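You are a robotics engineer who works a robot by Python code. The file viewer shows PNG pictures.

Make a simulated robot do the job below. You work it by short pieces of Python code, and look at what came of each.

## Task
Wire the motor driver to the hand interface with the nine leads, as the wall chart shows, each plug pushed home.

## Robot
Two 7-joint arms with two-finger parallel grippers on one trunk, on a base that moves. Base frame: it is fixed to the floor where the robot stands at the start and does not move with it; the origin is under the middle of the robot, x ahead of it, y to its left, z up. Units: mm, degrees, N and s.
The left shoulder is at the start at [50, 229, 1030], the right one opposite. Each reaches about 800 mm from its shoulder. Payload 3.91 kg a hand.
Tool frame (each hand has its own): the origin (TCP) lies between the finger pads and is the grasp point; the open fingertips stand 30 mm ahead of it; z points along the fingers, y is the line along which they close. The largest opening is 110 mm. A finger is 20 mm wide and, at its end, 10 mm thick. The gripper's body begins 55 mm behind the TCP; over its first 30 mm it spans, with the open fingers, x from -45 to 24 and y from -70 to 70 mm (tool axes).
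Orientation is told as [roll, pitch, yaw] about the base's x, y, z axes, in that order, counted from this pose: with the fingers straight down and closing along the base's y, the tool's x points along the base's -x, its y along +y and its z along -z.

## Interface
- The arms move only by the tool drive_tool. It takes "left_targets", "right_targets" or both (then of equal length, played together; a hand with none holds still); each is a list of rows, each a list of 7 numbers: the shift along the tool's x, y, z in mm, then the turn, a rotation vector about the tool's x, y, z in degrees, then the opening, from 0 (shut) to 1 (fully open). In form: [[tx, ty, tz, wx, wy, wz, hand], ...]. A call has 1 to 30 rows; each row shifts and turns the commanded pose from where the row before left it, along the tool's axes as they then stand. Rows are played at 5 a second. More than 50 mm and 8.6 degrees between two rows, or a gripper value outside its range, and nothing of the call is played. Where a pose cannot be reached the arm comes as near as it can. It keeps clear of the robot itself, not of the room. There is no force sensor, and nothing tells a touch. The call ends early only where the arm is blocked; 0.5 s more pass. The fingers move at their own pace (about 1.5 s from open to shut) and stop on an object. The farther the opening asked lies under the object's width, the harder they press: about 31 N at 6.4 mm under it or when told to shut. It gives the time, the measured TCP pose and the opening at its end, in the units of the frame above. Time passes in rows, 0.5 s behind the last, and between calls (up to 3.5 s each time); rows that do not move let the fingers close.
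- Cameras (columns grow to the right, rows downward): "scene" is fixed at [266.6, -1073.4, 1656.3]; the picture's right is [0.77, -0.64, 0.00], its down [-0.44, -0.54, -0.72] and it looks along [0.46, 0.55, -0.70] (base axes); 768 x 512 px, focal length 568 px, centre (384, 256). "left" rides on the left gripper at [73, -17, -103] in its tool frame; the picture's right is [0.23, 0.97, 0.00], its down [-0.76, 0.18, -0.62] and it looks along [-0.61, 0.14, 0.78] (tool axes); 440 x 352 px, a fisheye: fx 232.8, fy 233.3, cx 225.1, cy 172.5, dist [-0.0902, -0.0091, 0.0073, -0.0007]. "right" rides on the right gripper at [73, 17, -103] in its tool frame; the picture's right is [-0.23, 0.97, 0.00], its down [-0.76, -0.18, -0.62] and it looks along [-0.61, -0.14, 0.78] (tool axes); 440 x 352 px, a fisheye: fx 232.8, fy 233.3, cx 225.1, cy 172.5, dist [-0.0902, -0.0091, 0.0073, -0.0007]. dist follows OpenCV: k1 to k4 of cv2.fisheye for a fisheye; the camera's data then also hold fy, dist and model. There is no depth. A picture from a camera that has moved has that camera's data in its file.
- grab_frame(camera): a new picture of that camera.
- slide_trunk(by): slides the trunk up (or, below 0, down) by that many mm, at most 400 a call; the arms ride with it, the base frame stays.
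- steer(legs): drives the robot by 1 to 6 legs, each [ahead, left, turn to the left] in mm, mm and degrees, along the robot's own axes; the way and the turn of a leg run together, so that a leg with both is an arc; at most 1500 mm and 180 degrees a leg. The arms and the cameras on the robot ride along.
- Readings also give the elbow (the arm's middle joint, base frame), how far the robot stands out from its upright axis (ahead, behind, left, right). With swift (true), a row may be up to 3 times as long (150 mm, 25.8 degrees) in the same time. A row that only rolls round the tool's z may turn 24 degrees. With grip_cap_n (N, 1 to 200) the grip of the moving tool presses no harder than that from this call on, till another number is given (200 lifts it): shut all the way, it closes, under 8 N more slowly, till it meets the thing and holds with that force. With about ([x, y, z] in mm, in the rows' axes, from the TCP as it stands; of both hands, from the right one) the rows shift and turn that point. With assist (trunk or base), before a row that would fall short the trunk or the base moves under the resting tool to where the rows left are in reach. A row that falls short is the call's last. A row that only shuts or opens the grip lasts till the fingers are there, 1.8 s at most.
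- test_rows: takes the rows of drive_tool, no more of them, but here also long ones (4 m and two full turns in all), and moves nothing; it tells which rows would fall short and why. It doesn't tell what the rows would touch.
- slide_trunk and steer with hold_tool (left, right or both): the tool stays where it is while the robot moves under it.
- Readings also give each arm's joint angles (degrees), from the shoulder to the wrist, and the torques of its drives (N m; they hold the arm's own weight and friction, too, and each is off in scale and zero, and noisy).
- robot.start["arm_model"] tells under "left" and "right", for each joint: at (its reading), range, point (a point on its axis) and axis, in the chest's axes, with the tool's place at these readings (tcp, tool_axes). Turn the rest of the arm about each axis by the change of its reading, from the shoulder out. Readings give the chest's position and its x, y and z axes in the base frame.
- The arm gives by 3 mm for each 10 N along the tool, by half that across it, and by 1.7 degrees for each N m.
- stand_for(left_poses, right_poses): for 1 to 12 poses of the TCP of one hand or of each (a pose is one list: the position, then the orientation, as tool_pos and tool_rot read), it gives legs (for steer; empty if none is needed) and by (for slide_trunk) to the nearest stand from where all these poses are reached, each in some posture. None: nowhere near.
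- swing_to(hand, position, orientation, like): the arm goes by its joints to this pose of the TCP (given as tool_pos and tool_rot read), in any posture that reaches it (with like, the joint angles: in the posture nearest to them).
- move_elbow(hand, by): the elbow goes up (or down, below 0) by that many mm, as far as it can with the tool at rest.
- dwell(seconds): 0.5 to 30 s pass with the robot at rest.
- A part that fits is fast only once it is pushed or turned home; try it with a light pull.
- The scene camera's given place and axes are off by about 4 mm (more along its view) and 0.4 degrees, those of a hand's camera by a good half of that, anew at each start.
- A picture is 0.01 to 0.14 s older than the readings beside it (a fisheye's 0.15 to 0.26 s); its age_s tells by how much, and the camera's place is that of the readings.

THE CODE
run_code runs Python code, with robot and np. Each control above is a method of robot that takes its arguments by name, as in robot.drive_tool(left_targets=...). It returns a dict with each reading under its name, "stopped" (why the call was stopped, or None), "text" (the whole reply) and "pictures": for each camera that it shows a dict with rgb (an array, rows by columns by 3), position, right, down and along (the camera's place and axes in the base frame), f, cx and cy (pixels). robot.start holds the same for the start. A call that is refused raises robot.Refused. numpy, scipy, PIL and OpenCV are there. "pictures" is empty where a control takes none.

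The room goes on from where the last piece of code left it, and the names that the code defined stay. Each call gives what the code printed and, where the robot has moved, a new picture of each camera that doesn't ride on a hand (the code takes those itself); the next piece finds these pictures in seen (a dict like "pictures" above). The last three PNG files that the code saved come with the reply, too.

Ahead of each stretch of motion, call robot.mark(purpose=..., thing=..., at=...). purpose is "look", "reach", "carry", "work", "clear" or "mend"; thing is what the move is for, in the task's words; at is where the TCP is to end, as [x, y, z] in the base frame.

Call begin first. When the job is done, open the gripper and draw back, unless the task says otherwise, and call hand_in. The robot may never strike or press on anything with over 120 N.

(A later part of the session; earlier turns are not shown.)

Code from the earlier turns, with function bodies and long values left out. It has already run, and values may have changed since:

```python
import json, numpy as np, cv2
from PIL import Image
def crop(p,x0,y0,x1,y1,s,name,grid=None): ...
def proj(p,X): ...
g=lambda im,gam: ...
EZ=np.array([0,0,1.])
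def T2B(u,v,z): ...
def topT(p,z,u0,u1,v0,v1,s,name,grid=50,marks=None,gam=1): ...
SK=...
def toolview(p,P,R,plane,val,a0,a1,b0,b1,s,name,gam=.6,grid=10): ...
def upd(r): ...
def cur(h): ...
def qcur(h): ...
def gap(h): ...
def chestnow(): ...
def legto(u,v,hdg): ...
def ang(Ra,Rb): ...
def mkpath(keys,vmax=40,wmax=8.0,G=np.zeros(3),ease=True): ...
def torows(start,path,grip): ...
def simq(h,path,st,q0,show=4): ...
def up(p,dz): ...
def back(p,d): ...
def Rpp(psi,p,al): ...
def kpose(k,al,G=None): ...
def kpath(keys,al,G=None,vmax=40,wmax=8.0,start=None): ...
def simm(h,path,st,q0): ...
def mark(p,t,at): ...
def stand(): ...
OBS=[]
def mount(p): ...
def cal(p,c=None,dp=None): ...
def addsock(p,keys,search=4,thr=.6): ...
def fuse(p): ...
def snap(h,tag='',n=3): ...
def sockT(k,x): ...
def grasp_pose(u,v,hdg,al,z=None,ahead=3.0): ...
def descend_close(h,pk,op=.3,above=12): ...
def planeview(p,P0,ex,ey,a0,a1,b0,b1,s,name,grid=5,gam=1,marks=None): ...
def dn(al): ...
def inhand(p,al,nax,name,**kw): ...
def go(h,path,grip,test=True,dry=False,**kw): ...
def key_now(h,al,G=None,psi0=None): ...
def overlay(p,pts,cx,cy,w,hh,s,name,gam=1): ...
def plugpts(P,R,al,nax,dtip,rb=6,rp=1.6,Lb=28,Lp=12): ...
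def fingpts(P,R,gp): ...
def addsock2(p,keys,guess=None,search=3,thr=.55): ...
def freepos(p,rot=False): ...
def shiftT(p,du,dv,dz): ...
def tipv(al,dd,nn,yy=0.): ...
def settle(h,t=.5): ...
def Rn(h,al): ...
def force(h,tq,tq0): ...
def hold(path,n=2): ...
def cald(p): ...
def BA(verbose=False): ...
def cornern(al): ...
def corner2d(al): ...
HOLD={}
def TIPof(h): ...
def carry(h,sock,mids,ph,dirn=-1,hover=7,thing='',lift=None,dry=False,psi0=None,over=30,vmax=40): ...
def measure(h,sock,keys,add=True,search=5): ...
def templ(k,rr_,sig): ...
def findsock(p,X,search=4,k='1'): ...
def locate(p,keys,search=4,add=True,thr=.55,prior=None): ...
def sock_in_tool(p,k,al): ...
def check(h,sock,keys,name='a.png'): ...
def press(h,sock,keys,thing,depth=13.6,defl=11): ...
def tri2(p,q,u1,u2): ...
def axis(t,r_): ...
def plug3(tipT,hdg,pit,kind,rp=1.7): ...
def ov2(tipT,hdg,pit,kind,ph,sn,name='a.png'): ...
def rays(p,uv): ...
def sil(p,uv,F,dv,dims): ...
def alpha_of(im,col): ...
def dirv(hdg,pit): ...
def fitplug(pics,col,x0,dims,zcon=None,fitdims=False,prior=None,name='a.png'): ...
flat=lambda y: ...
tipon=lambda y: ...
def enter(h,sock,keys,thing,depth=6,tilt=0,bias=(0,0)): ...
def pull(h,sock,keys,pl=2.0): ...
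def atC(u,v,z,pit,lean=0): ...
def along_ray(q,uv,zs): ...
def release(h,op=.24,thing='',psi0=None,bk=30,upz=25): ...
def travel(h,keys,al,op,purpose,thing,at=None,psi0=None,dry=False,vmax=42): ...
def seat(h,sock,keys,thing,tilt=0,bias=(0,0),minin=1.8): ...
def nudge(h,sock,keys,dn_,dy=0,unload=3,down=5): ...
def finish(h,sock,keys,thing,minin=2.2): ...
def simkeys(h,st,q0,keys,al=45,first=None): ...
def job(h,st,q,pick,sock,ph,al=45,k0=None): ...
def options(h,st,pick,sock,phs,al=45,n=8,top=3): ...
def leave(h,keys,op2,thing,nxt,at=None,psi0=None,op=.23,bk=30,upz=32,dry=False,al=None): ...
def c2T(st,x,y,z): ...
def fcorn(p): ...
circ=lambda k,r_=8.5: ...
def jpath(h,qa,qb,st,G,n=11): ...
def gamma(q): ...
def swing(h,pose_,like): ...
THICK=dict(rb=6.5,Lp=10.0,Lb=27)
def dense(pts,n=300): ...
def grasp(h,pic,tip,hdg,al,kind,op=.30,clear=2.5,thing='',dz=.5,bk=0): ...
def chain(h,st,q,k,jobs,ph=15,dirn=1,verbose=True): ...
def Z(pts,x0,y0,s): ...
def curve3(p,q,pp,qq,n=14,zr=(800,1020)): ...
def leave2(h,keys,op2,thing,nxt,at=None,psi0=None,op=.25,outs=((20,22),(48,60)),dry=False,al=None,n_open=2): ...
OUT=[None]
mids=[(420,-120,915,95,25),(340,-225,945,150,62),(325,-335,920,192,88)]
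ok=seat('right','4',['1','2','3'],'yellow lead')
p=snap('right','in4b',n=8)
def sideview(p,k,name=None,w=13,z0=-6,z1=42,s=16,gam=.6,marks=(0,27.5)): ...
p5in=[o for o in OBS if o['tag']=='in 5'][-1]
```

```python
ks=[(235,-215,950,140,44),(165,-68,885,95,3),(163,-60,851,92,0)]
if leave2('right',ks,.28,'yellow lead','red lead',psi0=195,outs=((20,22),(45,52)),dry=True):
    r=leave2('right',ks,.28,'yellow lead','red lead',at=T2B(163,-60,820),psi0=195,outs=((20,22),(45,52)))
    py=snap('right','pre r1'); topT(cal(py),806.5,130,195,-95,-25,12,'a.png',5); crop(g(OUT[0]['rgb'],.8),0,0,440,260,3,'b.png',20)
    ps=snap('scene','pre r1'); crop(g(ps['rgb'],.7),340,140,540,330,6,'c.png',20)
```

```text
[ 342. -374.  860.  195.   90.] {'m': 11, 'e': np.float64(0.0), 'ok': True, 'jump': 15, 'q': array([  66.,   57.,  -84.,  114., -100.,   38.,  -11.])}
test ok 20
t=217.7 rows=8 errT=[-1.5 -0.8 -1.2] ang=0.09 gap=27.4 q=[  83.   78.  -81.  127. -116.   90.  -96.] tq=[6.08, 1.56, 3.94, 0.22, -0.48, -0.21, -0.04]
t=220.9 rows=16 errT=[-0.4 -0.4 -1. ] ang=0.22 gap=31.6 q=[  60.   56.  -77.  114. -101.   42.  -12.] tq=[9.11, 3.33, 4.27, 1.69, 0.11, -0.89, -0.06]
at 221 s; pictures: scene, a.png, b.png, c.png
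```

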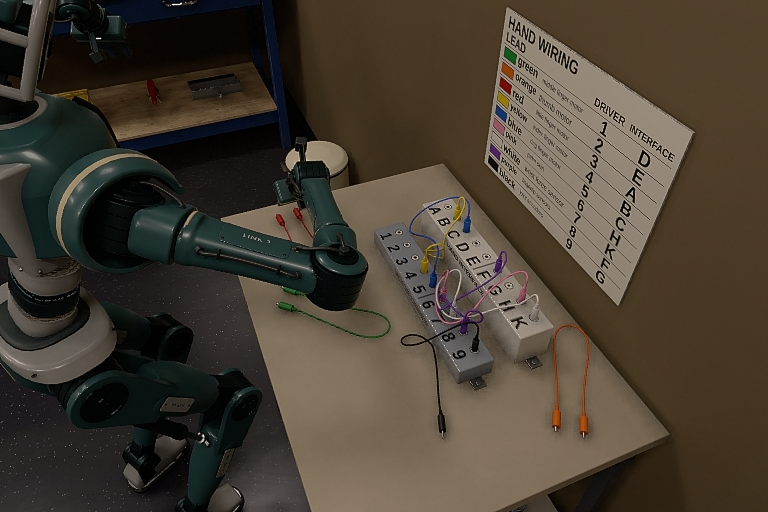

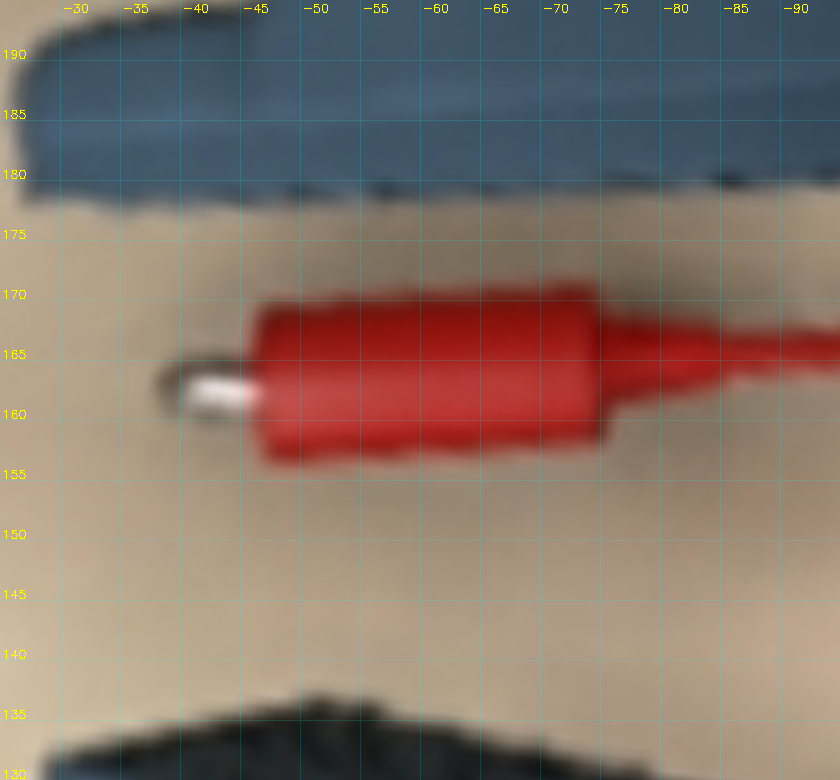

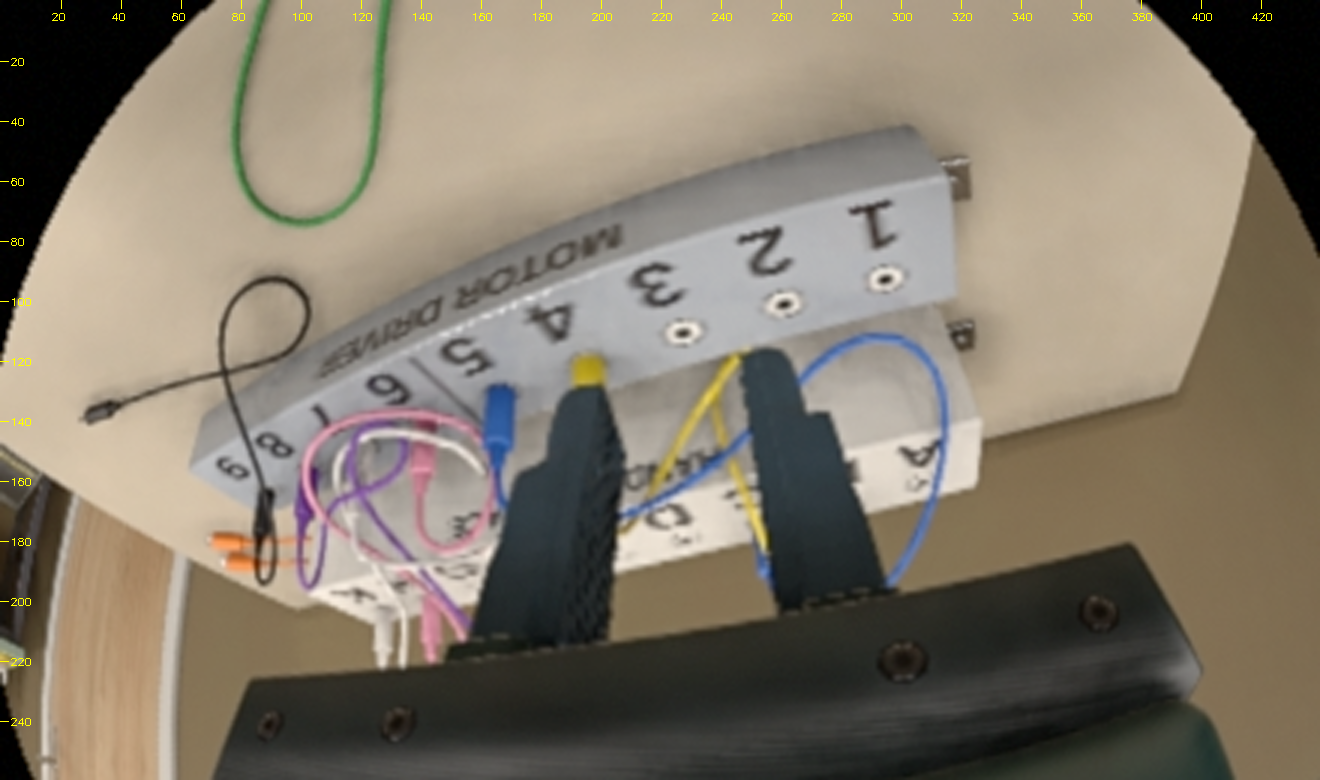

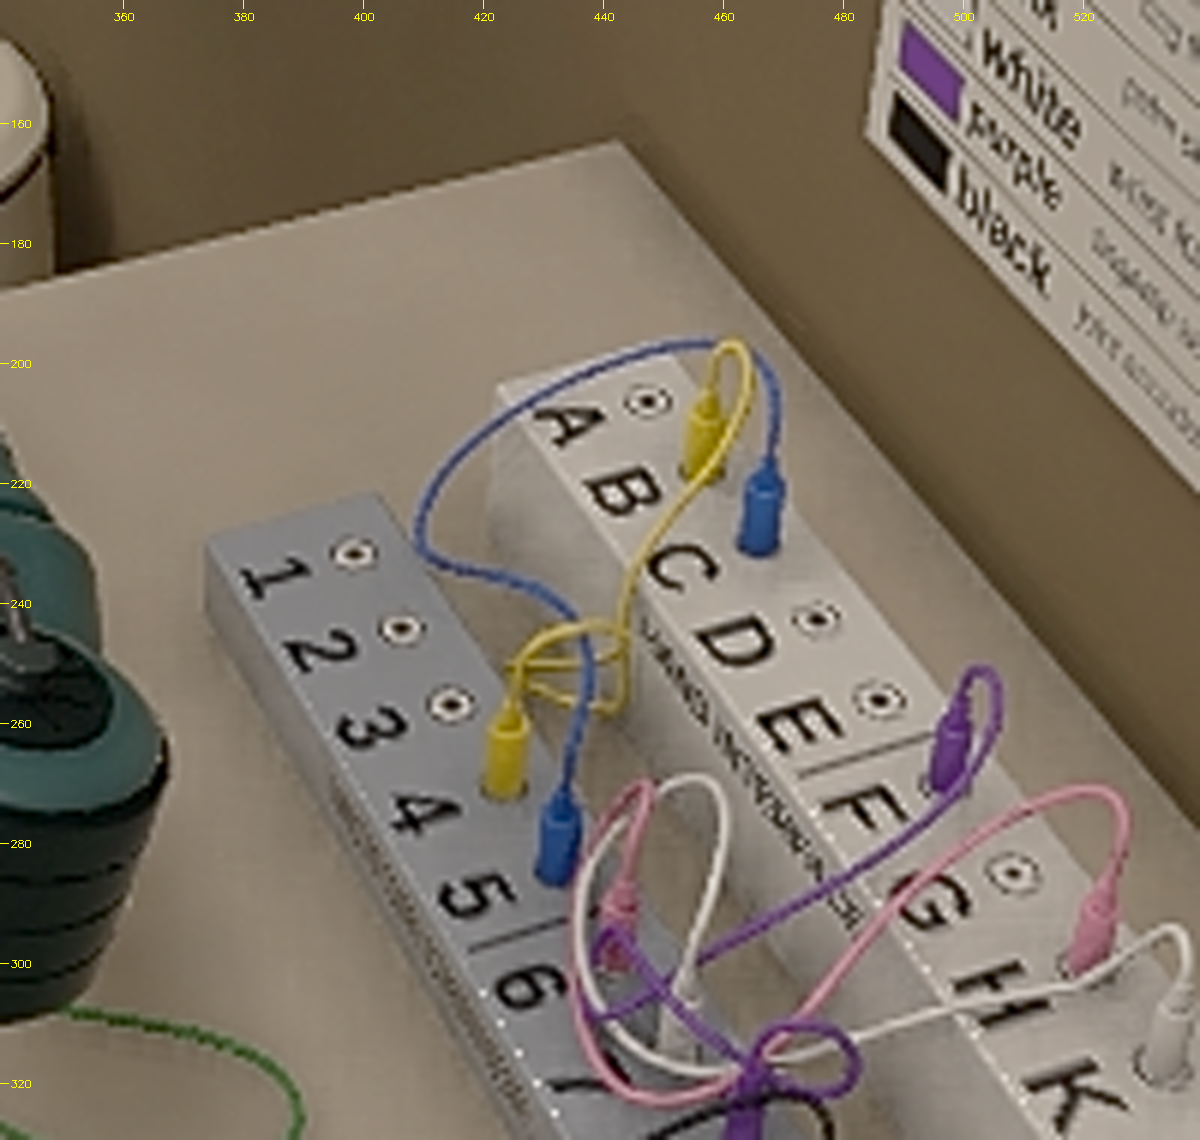

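```python
print(curve3(OUT[0],ps,Z([(803,380),(840,348),(880,337),(920,352),(942,400),(938,470),(918,535),(890,585)],0,0,3),Z([(530,595),(470,572),(425,555),(420,520),(450,465),(510,415),(590,375),(660,348),(720,344)],340,140,6),10).round())
r=grasp('right',py,(162.6,-37.7),93,45,THICK,op=.287,thing='red lead',dz=.7)
```

```text
[[ 362. -292.  861.    0.]
 [ 357. -277.  855.    0.]
 [ 359. -259.  851.    0.]
 [ 369. -243.  854.    0.]
 [ 385. -236.  863.    0.]
 [ 401. -238.  875.    0.]
 [ 416. -244.  887.    0.]
 [ 428. -253.  900.    0.]
 [ 437. -264.  913.    0.]
 [ 445. -277.  925.    0.]]
t=223.0 rows=7 errT=[-0.4 -1.3 -1.2] ang=0.26 gap=12.5 q=[  56.   56.  -79.  110. -102.   36.  -17.] tq=[8.67, 2.91, 4.12, 2.08, 0.13, -1.0, 0.01]
corner z 800.33 chest [0.0, 0.0, 1.0] n 21.81212632325191 d 40.7842712474619
at 223 s; pictures: scene, a.png, b.png
```

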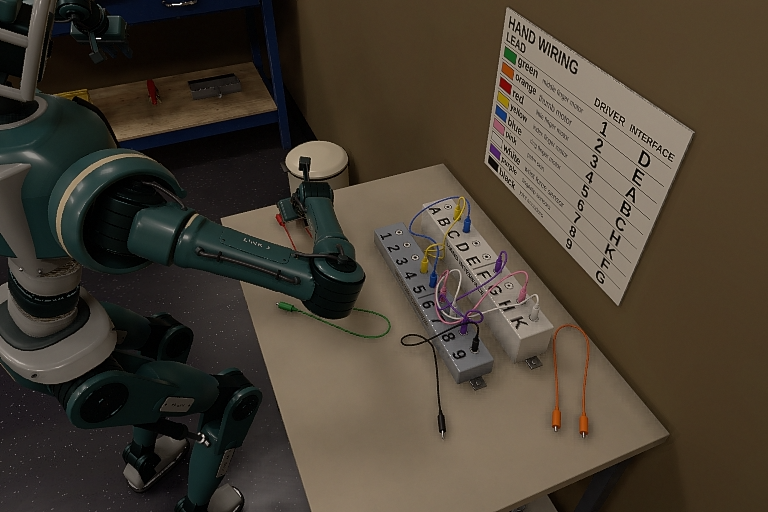

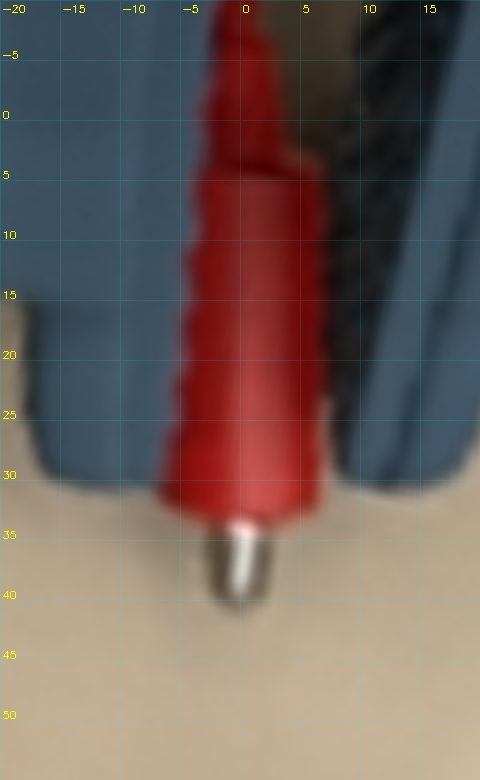

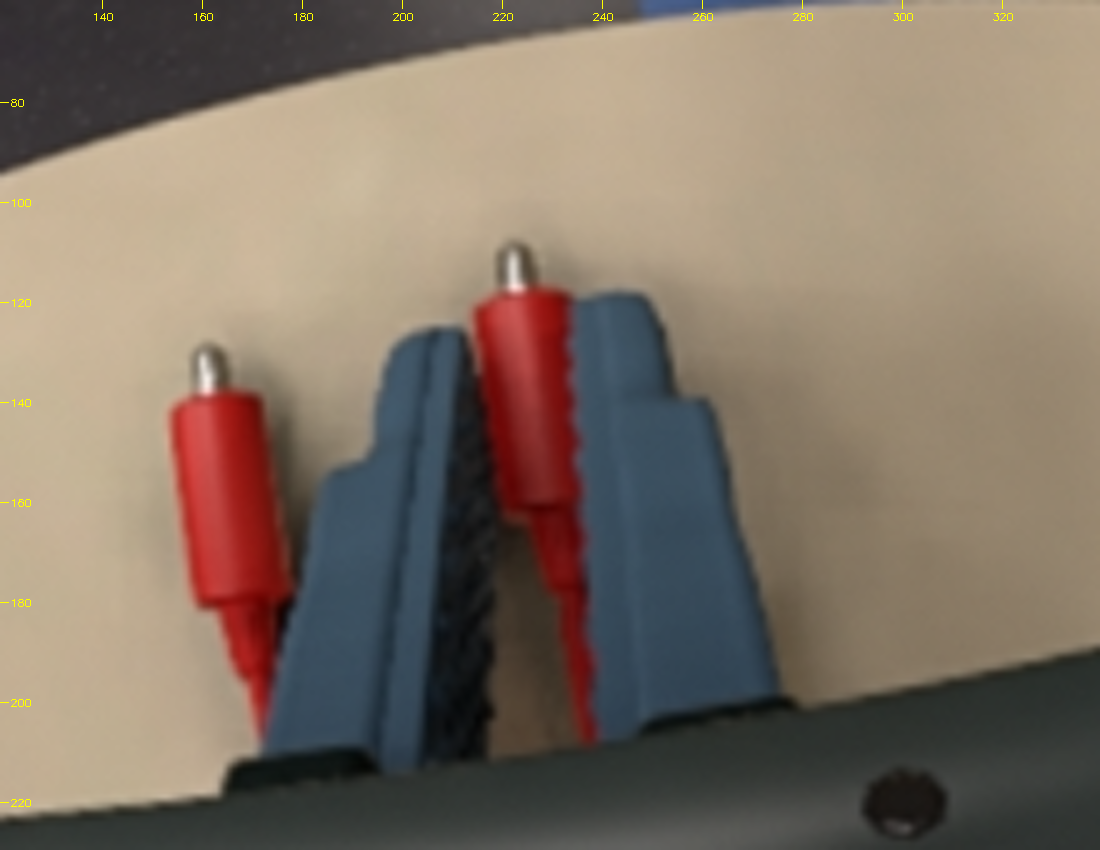

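```python
HOLD['right'].update(d=40.7,n=21.1,y=.25)
mids=[(240,-105,910,125,35),(370,-172,935,175,78),(440,-208,908,193,90),(453,-233,890,195,90)]
if carry('right','A',mids,15,dirn=1,hover=5,over=9,psi0=93,lift=(5,-3,35),thing='red lead',dry=True):
  r=carry('right','A',mids,15,dirn=1,hover=5,over=9,psi0=93,lift=(5,-3,35),thing='red lead')
  if r:
    p=measure('right','A',['A','D','E'],search=3)
    ps=snap('scene','hoverA'); crop(g(ps['rgb'],.7),270,140,540,330,5,'c.png',20)
```

```text
{'m': 25, 'e': np.float64(0.0), 'ok': True, 'jump': 12, 'q': array([  87.,   62.,  -99.,   91., -130.,   49., -121.])}
test ok 20
t=227.7 rows=22 errT=[-0.7 -0.1  0.7] ang=0.18 gap=12.4 q=[  85.   62.  -96.   91. -130.   49. -121.] tq=[10.62, 0.72, 4.74, -0.07, -0.39, -0.29, -0.04]
A:0.66 D:0.78 E:0.74 dpT [-0.95  0.59 -1.33] maxres px 0.97
tip-socket [-1.43 -0.01  4.05]
at 228 s; pictures: scene, a.png, b.png, c.png
```

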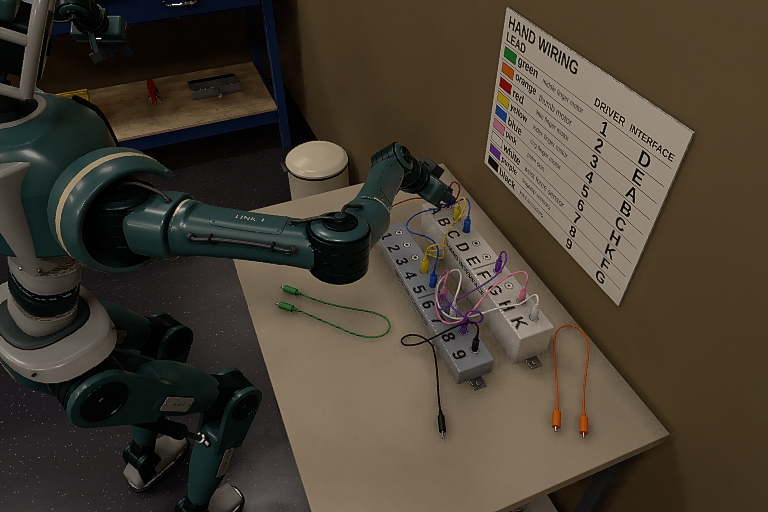

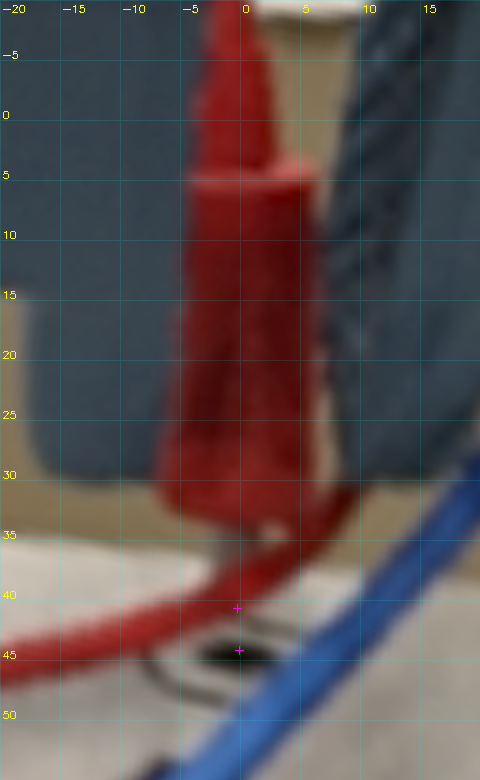

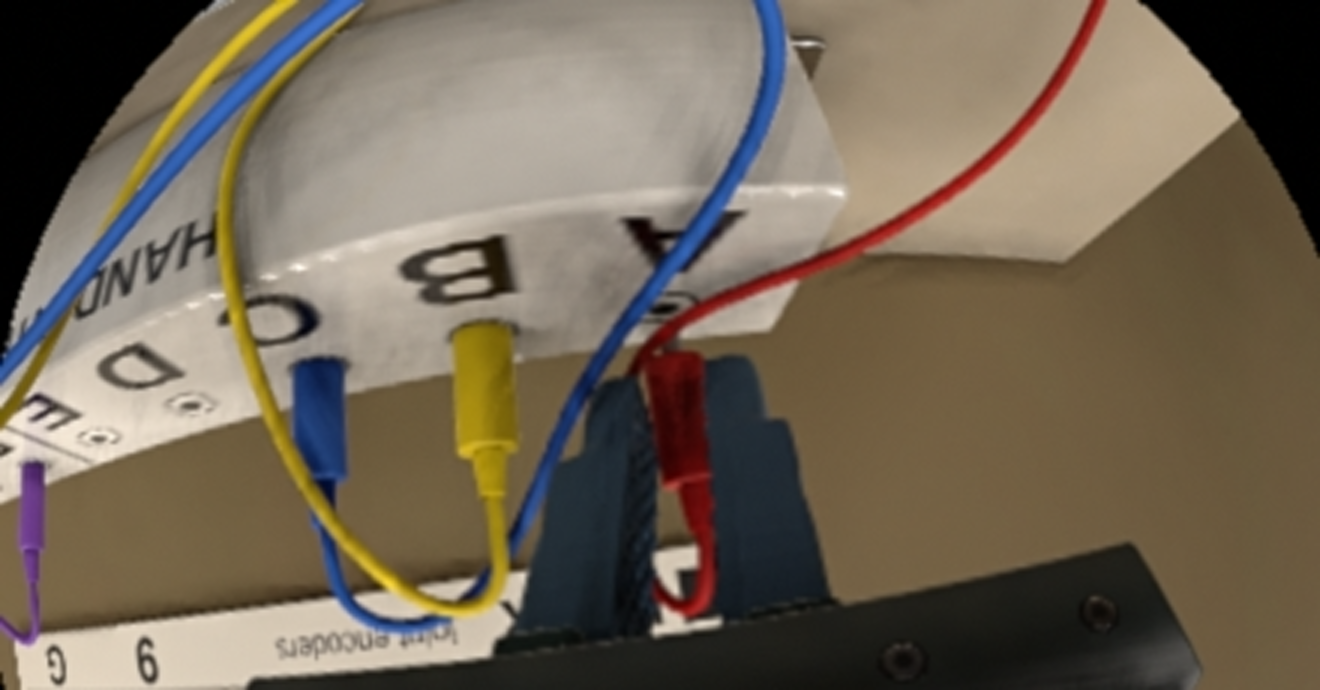

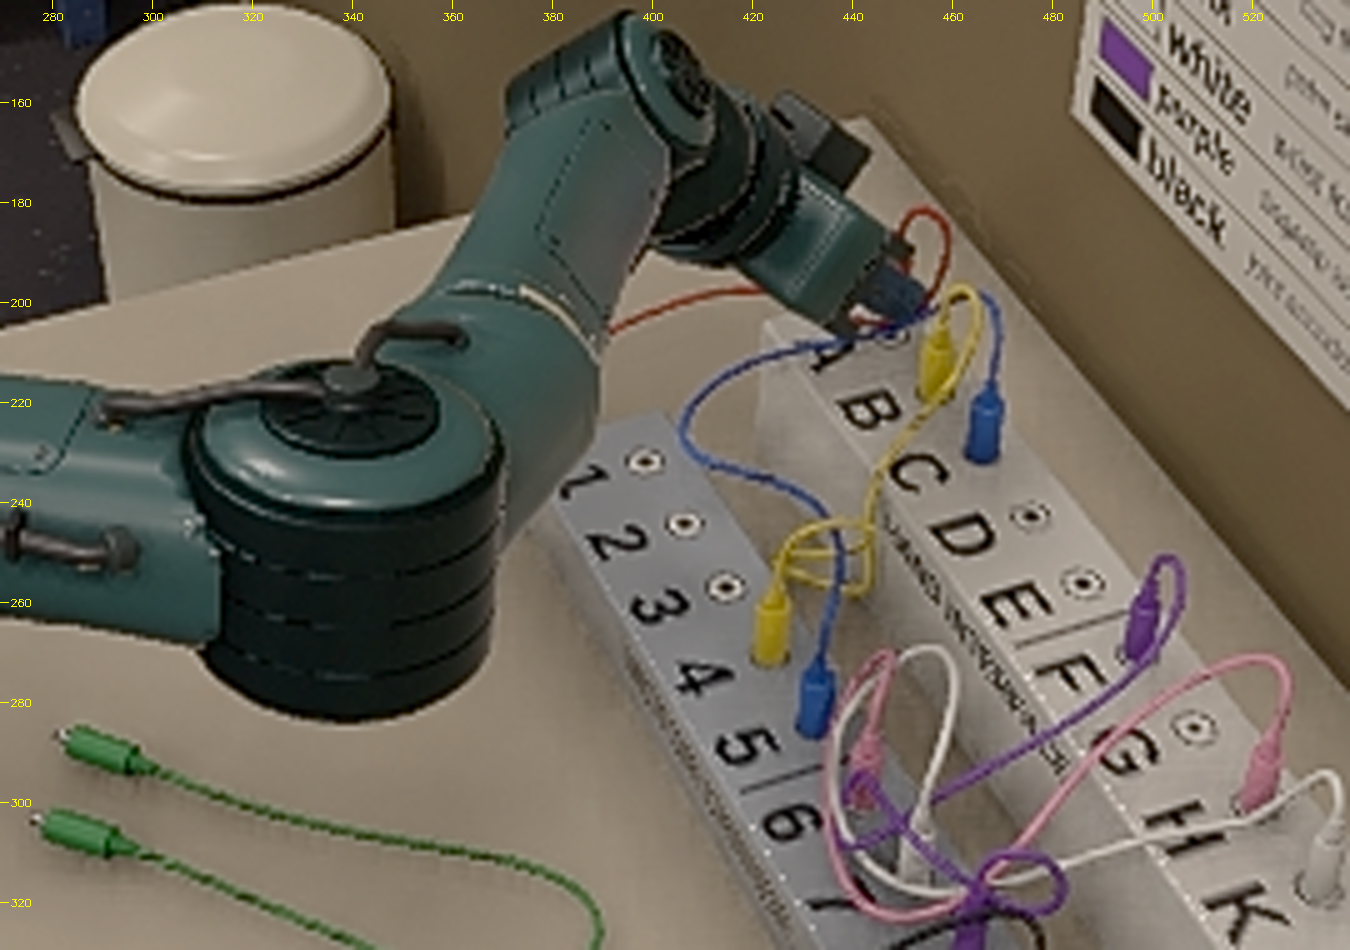

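```python
H=HOLD['right']; T=TIPof('right'); k0=key_now('right',45,T,195); s=SK['A']; print(np.round(k0,1))
for pe in (175,165,155,145):
    ks=[k0,(s[0]+25,s[1]+1,k0[2]+1,(195+pe)/2+5,90),(s[0]+46,s[1],k0[2]+1,(195+pe)/2-5,90),(s[0]+15,s[1]-2,k0[2],pe+3,90),(s[0]-7,s[1]-7,k0[2]-1,pe,90),(s[0],s[1],k0[2],pe,90)]
    print(pe,simm('right',kpath(ks,45,T,vmax=16),stand(),qcur('right')))
crop(g(ps['rgb'],.6),415,170,475,220,18,'a.png',5)
p=H['hov']; crop(g(p['rgb'],.65),185,75,275,215,8,'b.png',10)
```

```text
[ 454.2 -247.   879.4  195.    90. ]
175 {'m': 26, 'e': np.float64(0.0), 'ok': True, 'jump': 6, 'q': array([  87.,   55.,  -99.,   89., -137.,   66.,  -98.])}
165 {'m': 28, 'e': np.float64(0.0), 'ok': True, 'jump': 6, 'q': array([  90.,   50., -103.,   85., -135.,   72.,  -89.])}
155 {'m': 29, 'e': np.float64(0.0), 'ok': True, 'jump': 8, 'q': array([  92.,   44., -107.,   80., -132.,   78.,  -81.])}
145 {'m': 28, 'e': np.float64(0.0), 'ok': True, 'jump': 7, 'q': array([  93.,   39., -110.,   73., -128.,   82.,  -75.])}
at 228 s; pictures: a.png, b.png
```

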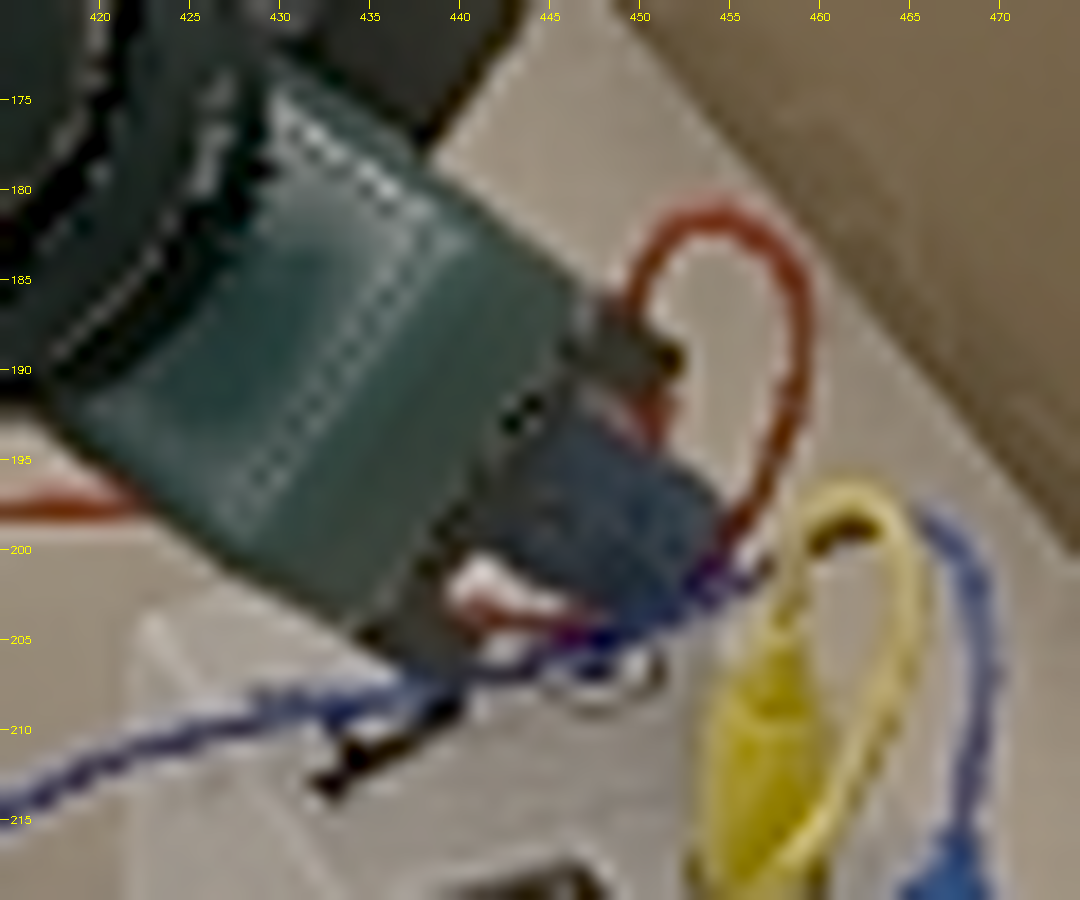

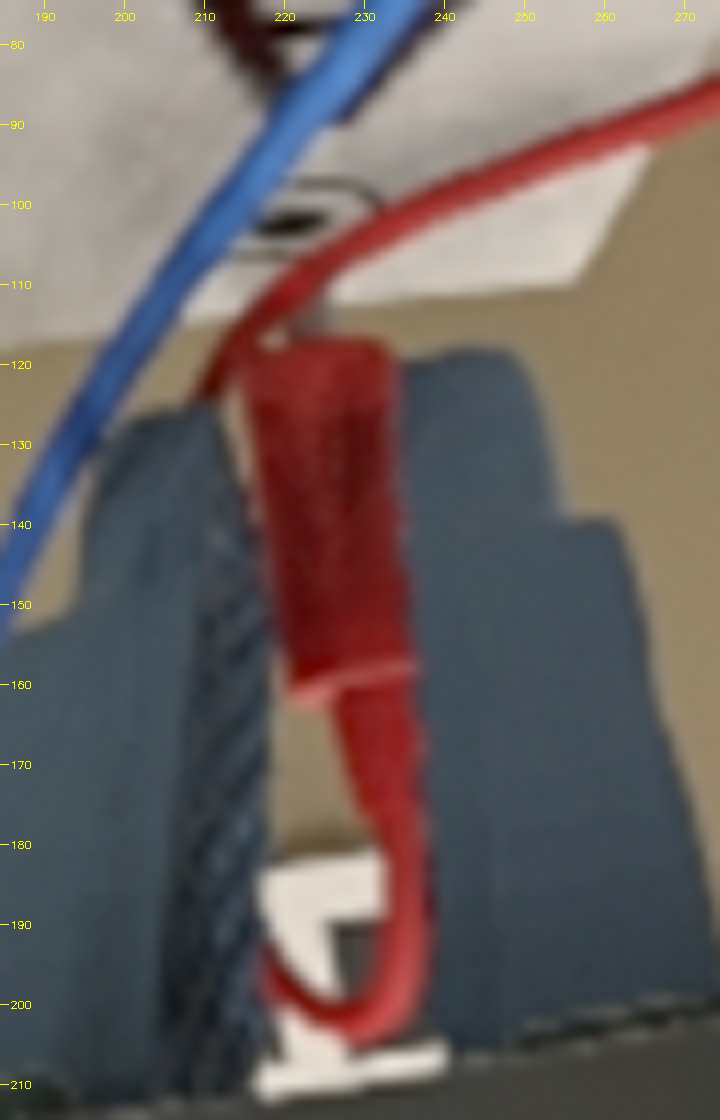

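```python
pe=165; z=k0[2]+.7
ks=[k0,(s[0]+25,s[1]+1,z+1,187,90),(s[0]+46,s[1]+1,z+1,177,90),(s[0]+15,s[1]-1,z,pe+2,90),(s[0]-6,s[1]-6,z-.5,pe,90),(s[0],s[1],z,pe,90)]
path=kpath(ks[:3],45,T,vmax=18)+kpath(ks[2:5],45,T,vmax=18)+[kpose(ks[5],45,T)]
mark('mend','red lead',path[-1][0]); r=go('right',hold(path),0)
p=measure('right','A',['A','D','E'],search=2.4,add=False)
ps=snap('scene','hoverA2'); crop(g(ps['rgb'],.7),380,140,500,260,9,'c.png',20)
```

```text
t=230.0 rows=11 errT=[-0.2 -0.1 -1.1] ang=0.39 gap=12.4 q=[  86.   50.  -97.   86. -138.   74.  -91.] tq=[11.58, 1.46, 4.17, 0.44, -0.76, -0.18, 0.01]
A:0.64 D:0.27 E:0.55 dpT [-1.07  0.69  0.03] maxres px 0.3
tip-socket [-1.44  0.53  4.41]
at 230 s; pictures: scene, a.png, b.png, c.png
```

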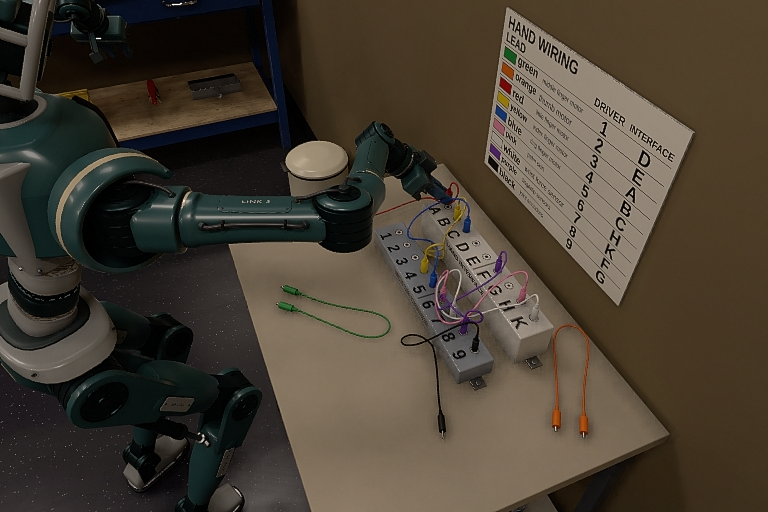

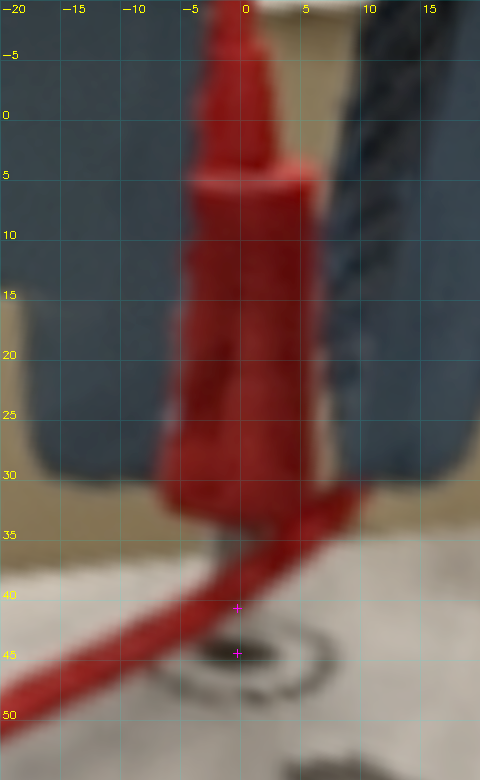

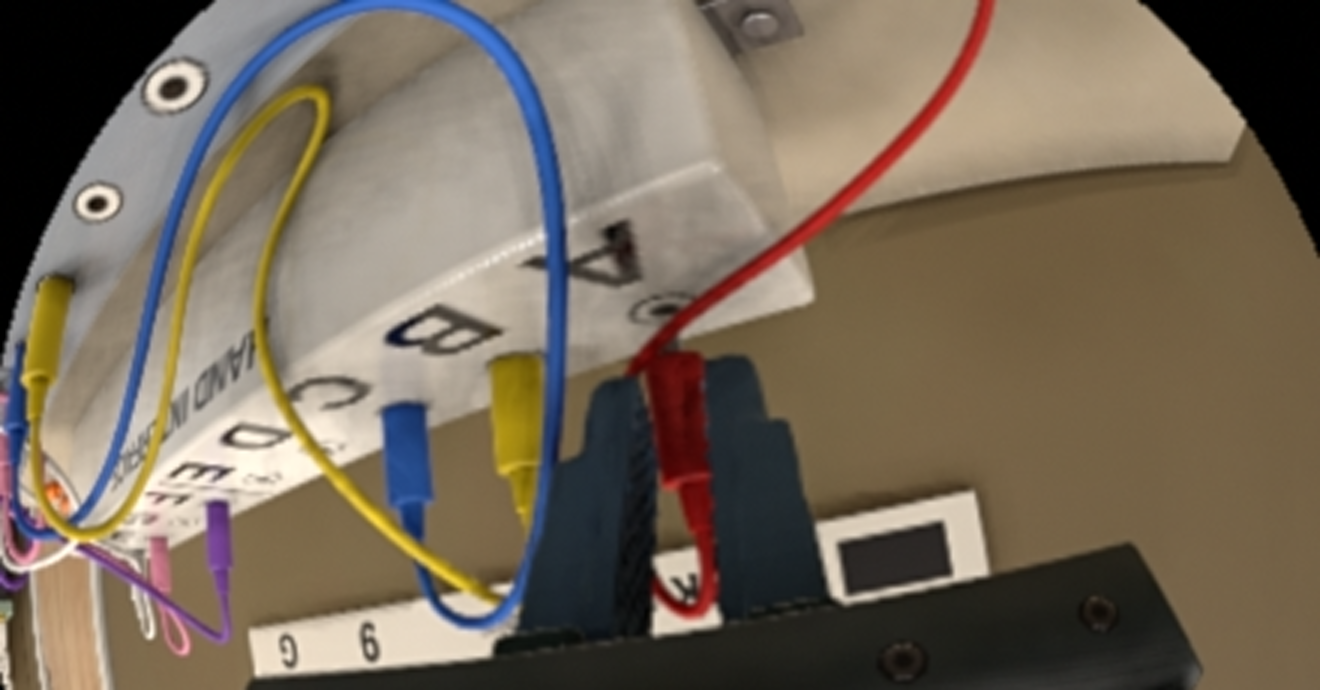

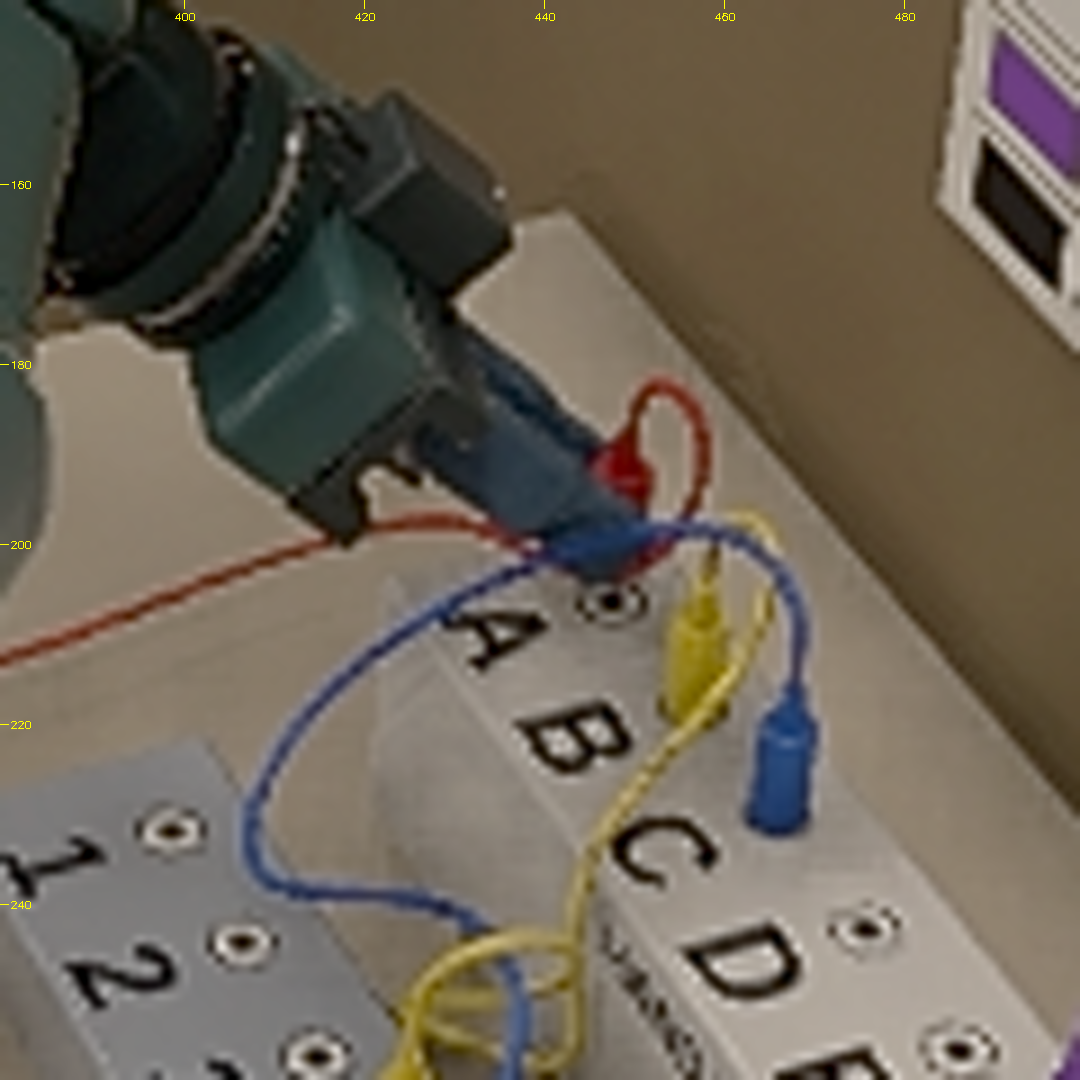

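```python
k0=key_now('right',45,T,165)
ks=[k0,(s[0]+8,s[1]+3,k0[2]+28,158,84),(s[0]+38,s[1]+2,k0[2]+66,143,70)]
path=kpath(ks,45,T,vmax=22); print(simm('right',path,stand(),qcur('right')))
mark('mend','red lead',path[-1][0]); r=go('right',hold(path),0)
p=snap('right','unhook'); crop(g(p['rgb'],.75),0,0,440,230,3,'b.png',20)
ps=snap('scene','unhook'); crop(g(ps['rgb'],.7),300,100,520,270,6,'c.png',20)
```

```text
{'m': 30, 'e': np.float64(0.0), 'ok': True, 'jump': 13, 'q': array([  97.,   30.,  -99.,   39., -106.,   84., -106.])}
t=232.2 rows=8 errT=[-0.7  0.3 -0.2] ang=0.42 gap=12.4 q=[  93.   30.  -88.   39. -115.   87. -107.] tq=[14.04, -0.22, 2.49, 0.28, -0.45, -0.3, 0.02]
at 232 s; pictures: scene, b.png, c.png
```

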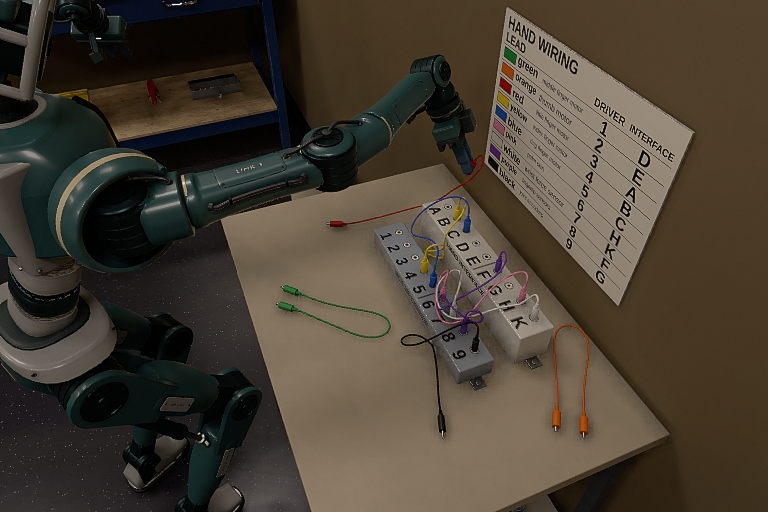

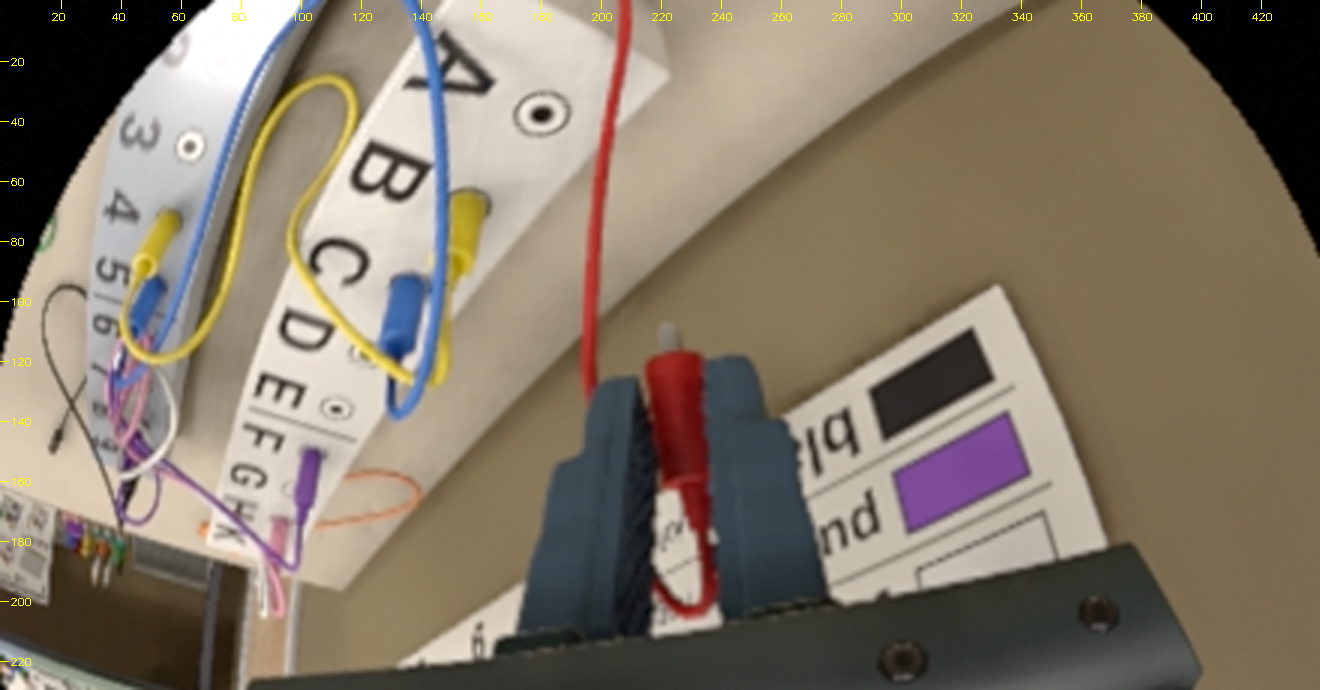

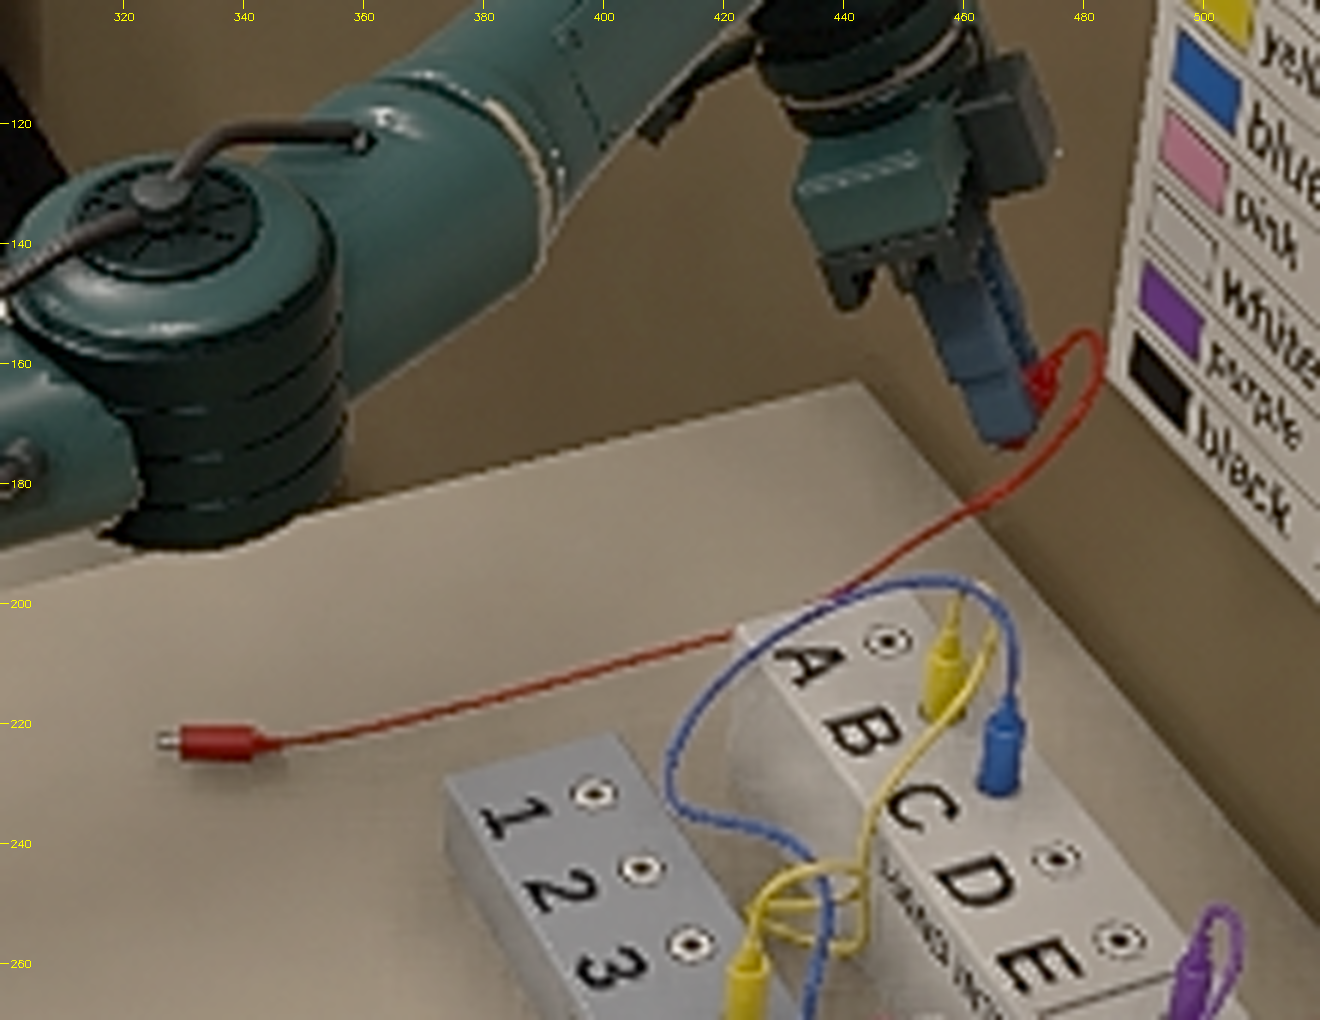

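```python
k0=key_now('right',45,T,143)
ks=[k0,(452,-241,s[2]+52,145,84),(444,-240,s[2]+26,146,90),(449,-243,s[2]+11,146,90),(s[0]+.6,s[1]-.4,s[2]+5.5,146,90)]
path=kpath(ks,45,T,vmax=20); print(simm('right',path,stand(),qcur('right')))
mark('carry','red lead',path[-1][0]); r=go('right',hold(path),0)
p=measure('right','A',['A','2','3'],search=2.4,add=False)
ps=snap('scene','hoverA3'); crop(g(ps['rgb'],.7),380,140,500,260,9,'c.png',20)
```

```text
{'m': 29, 'e': np.float64(0.0), 'ok': True, 'jump': 12, 'q': array([  94.,   39., -111.,   74., -127.,   82.,  -75.])}
t=234.1 rows=9 errT=[-1.9 -0.1 -0.2] ang=0.37 gap=12.4 q=[  87.   40.  -98.   74. -134.   86.  -79.] tq=[12.46, 0.97, 3.69, 0.0, -0.67, 0.25, -0.03]
A:0.75 2:0.89 3:0.89 dpT [ 0.15  1.06 -0.14] maxres px 0.32
tip-socket [-1.65  0.6   4.02]
at 234 s; pictures: scene, a.png, b.png, c.png
```

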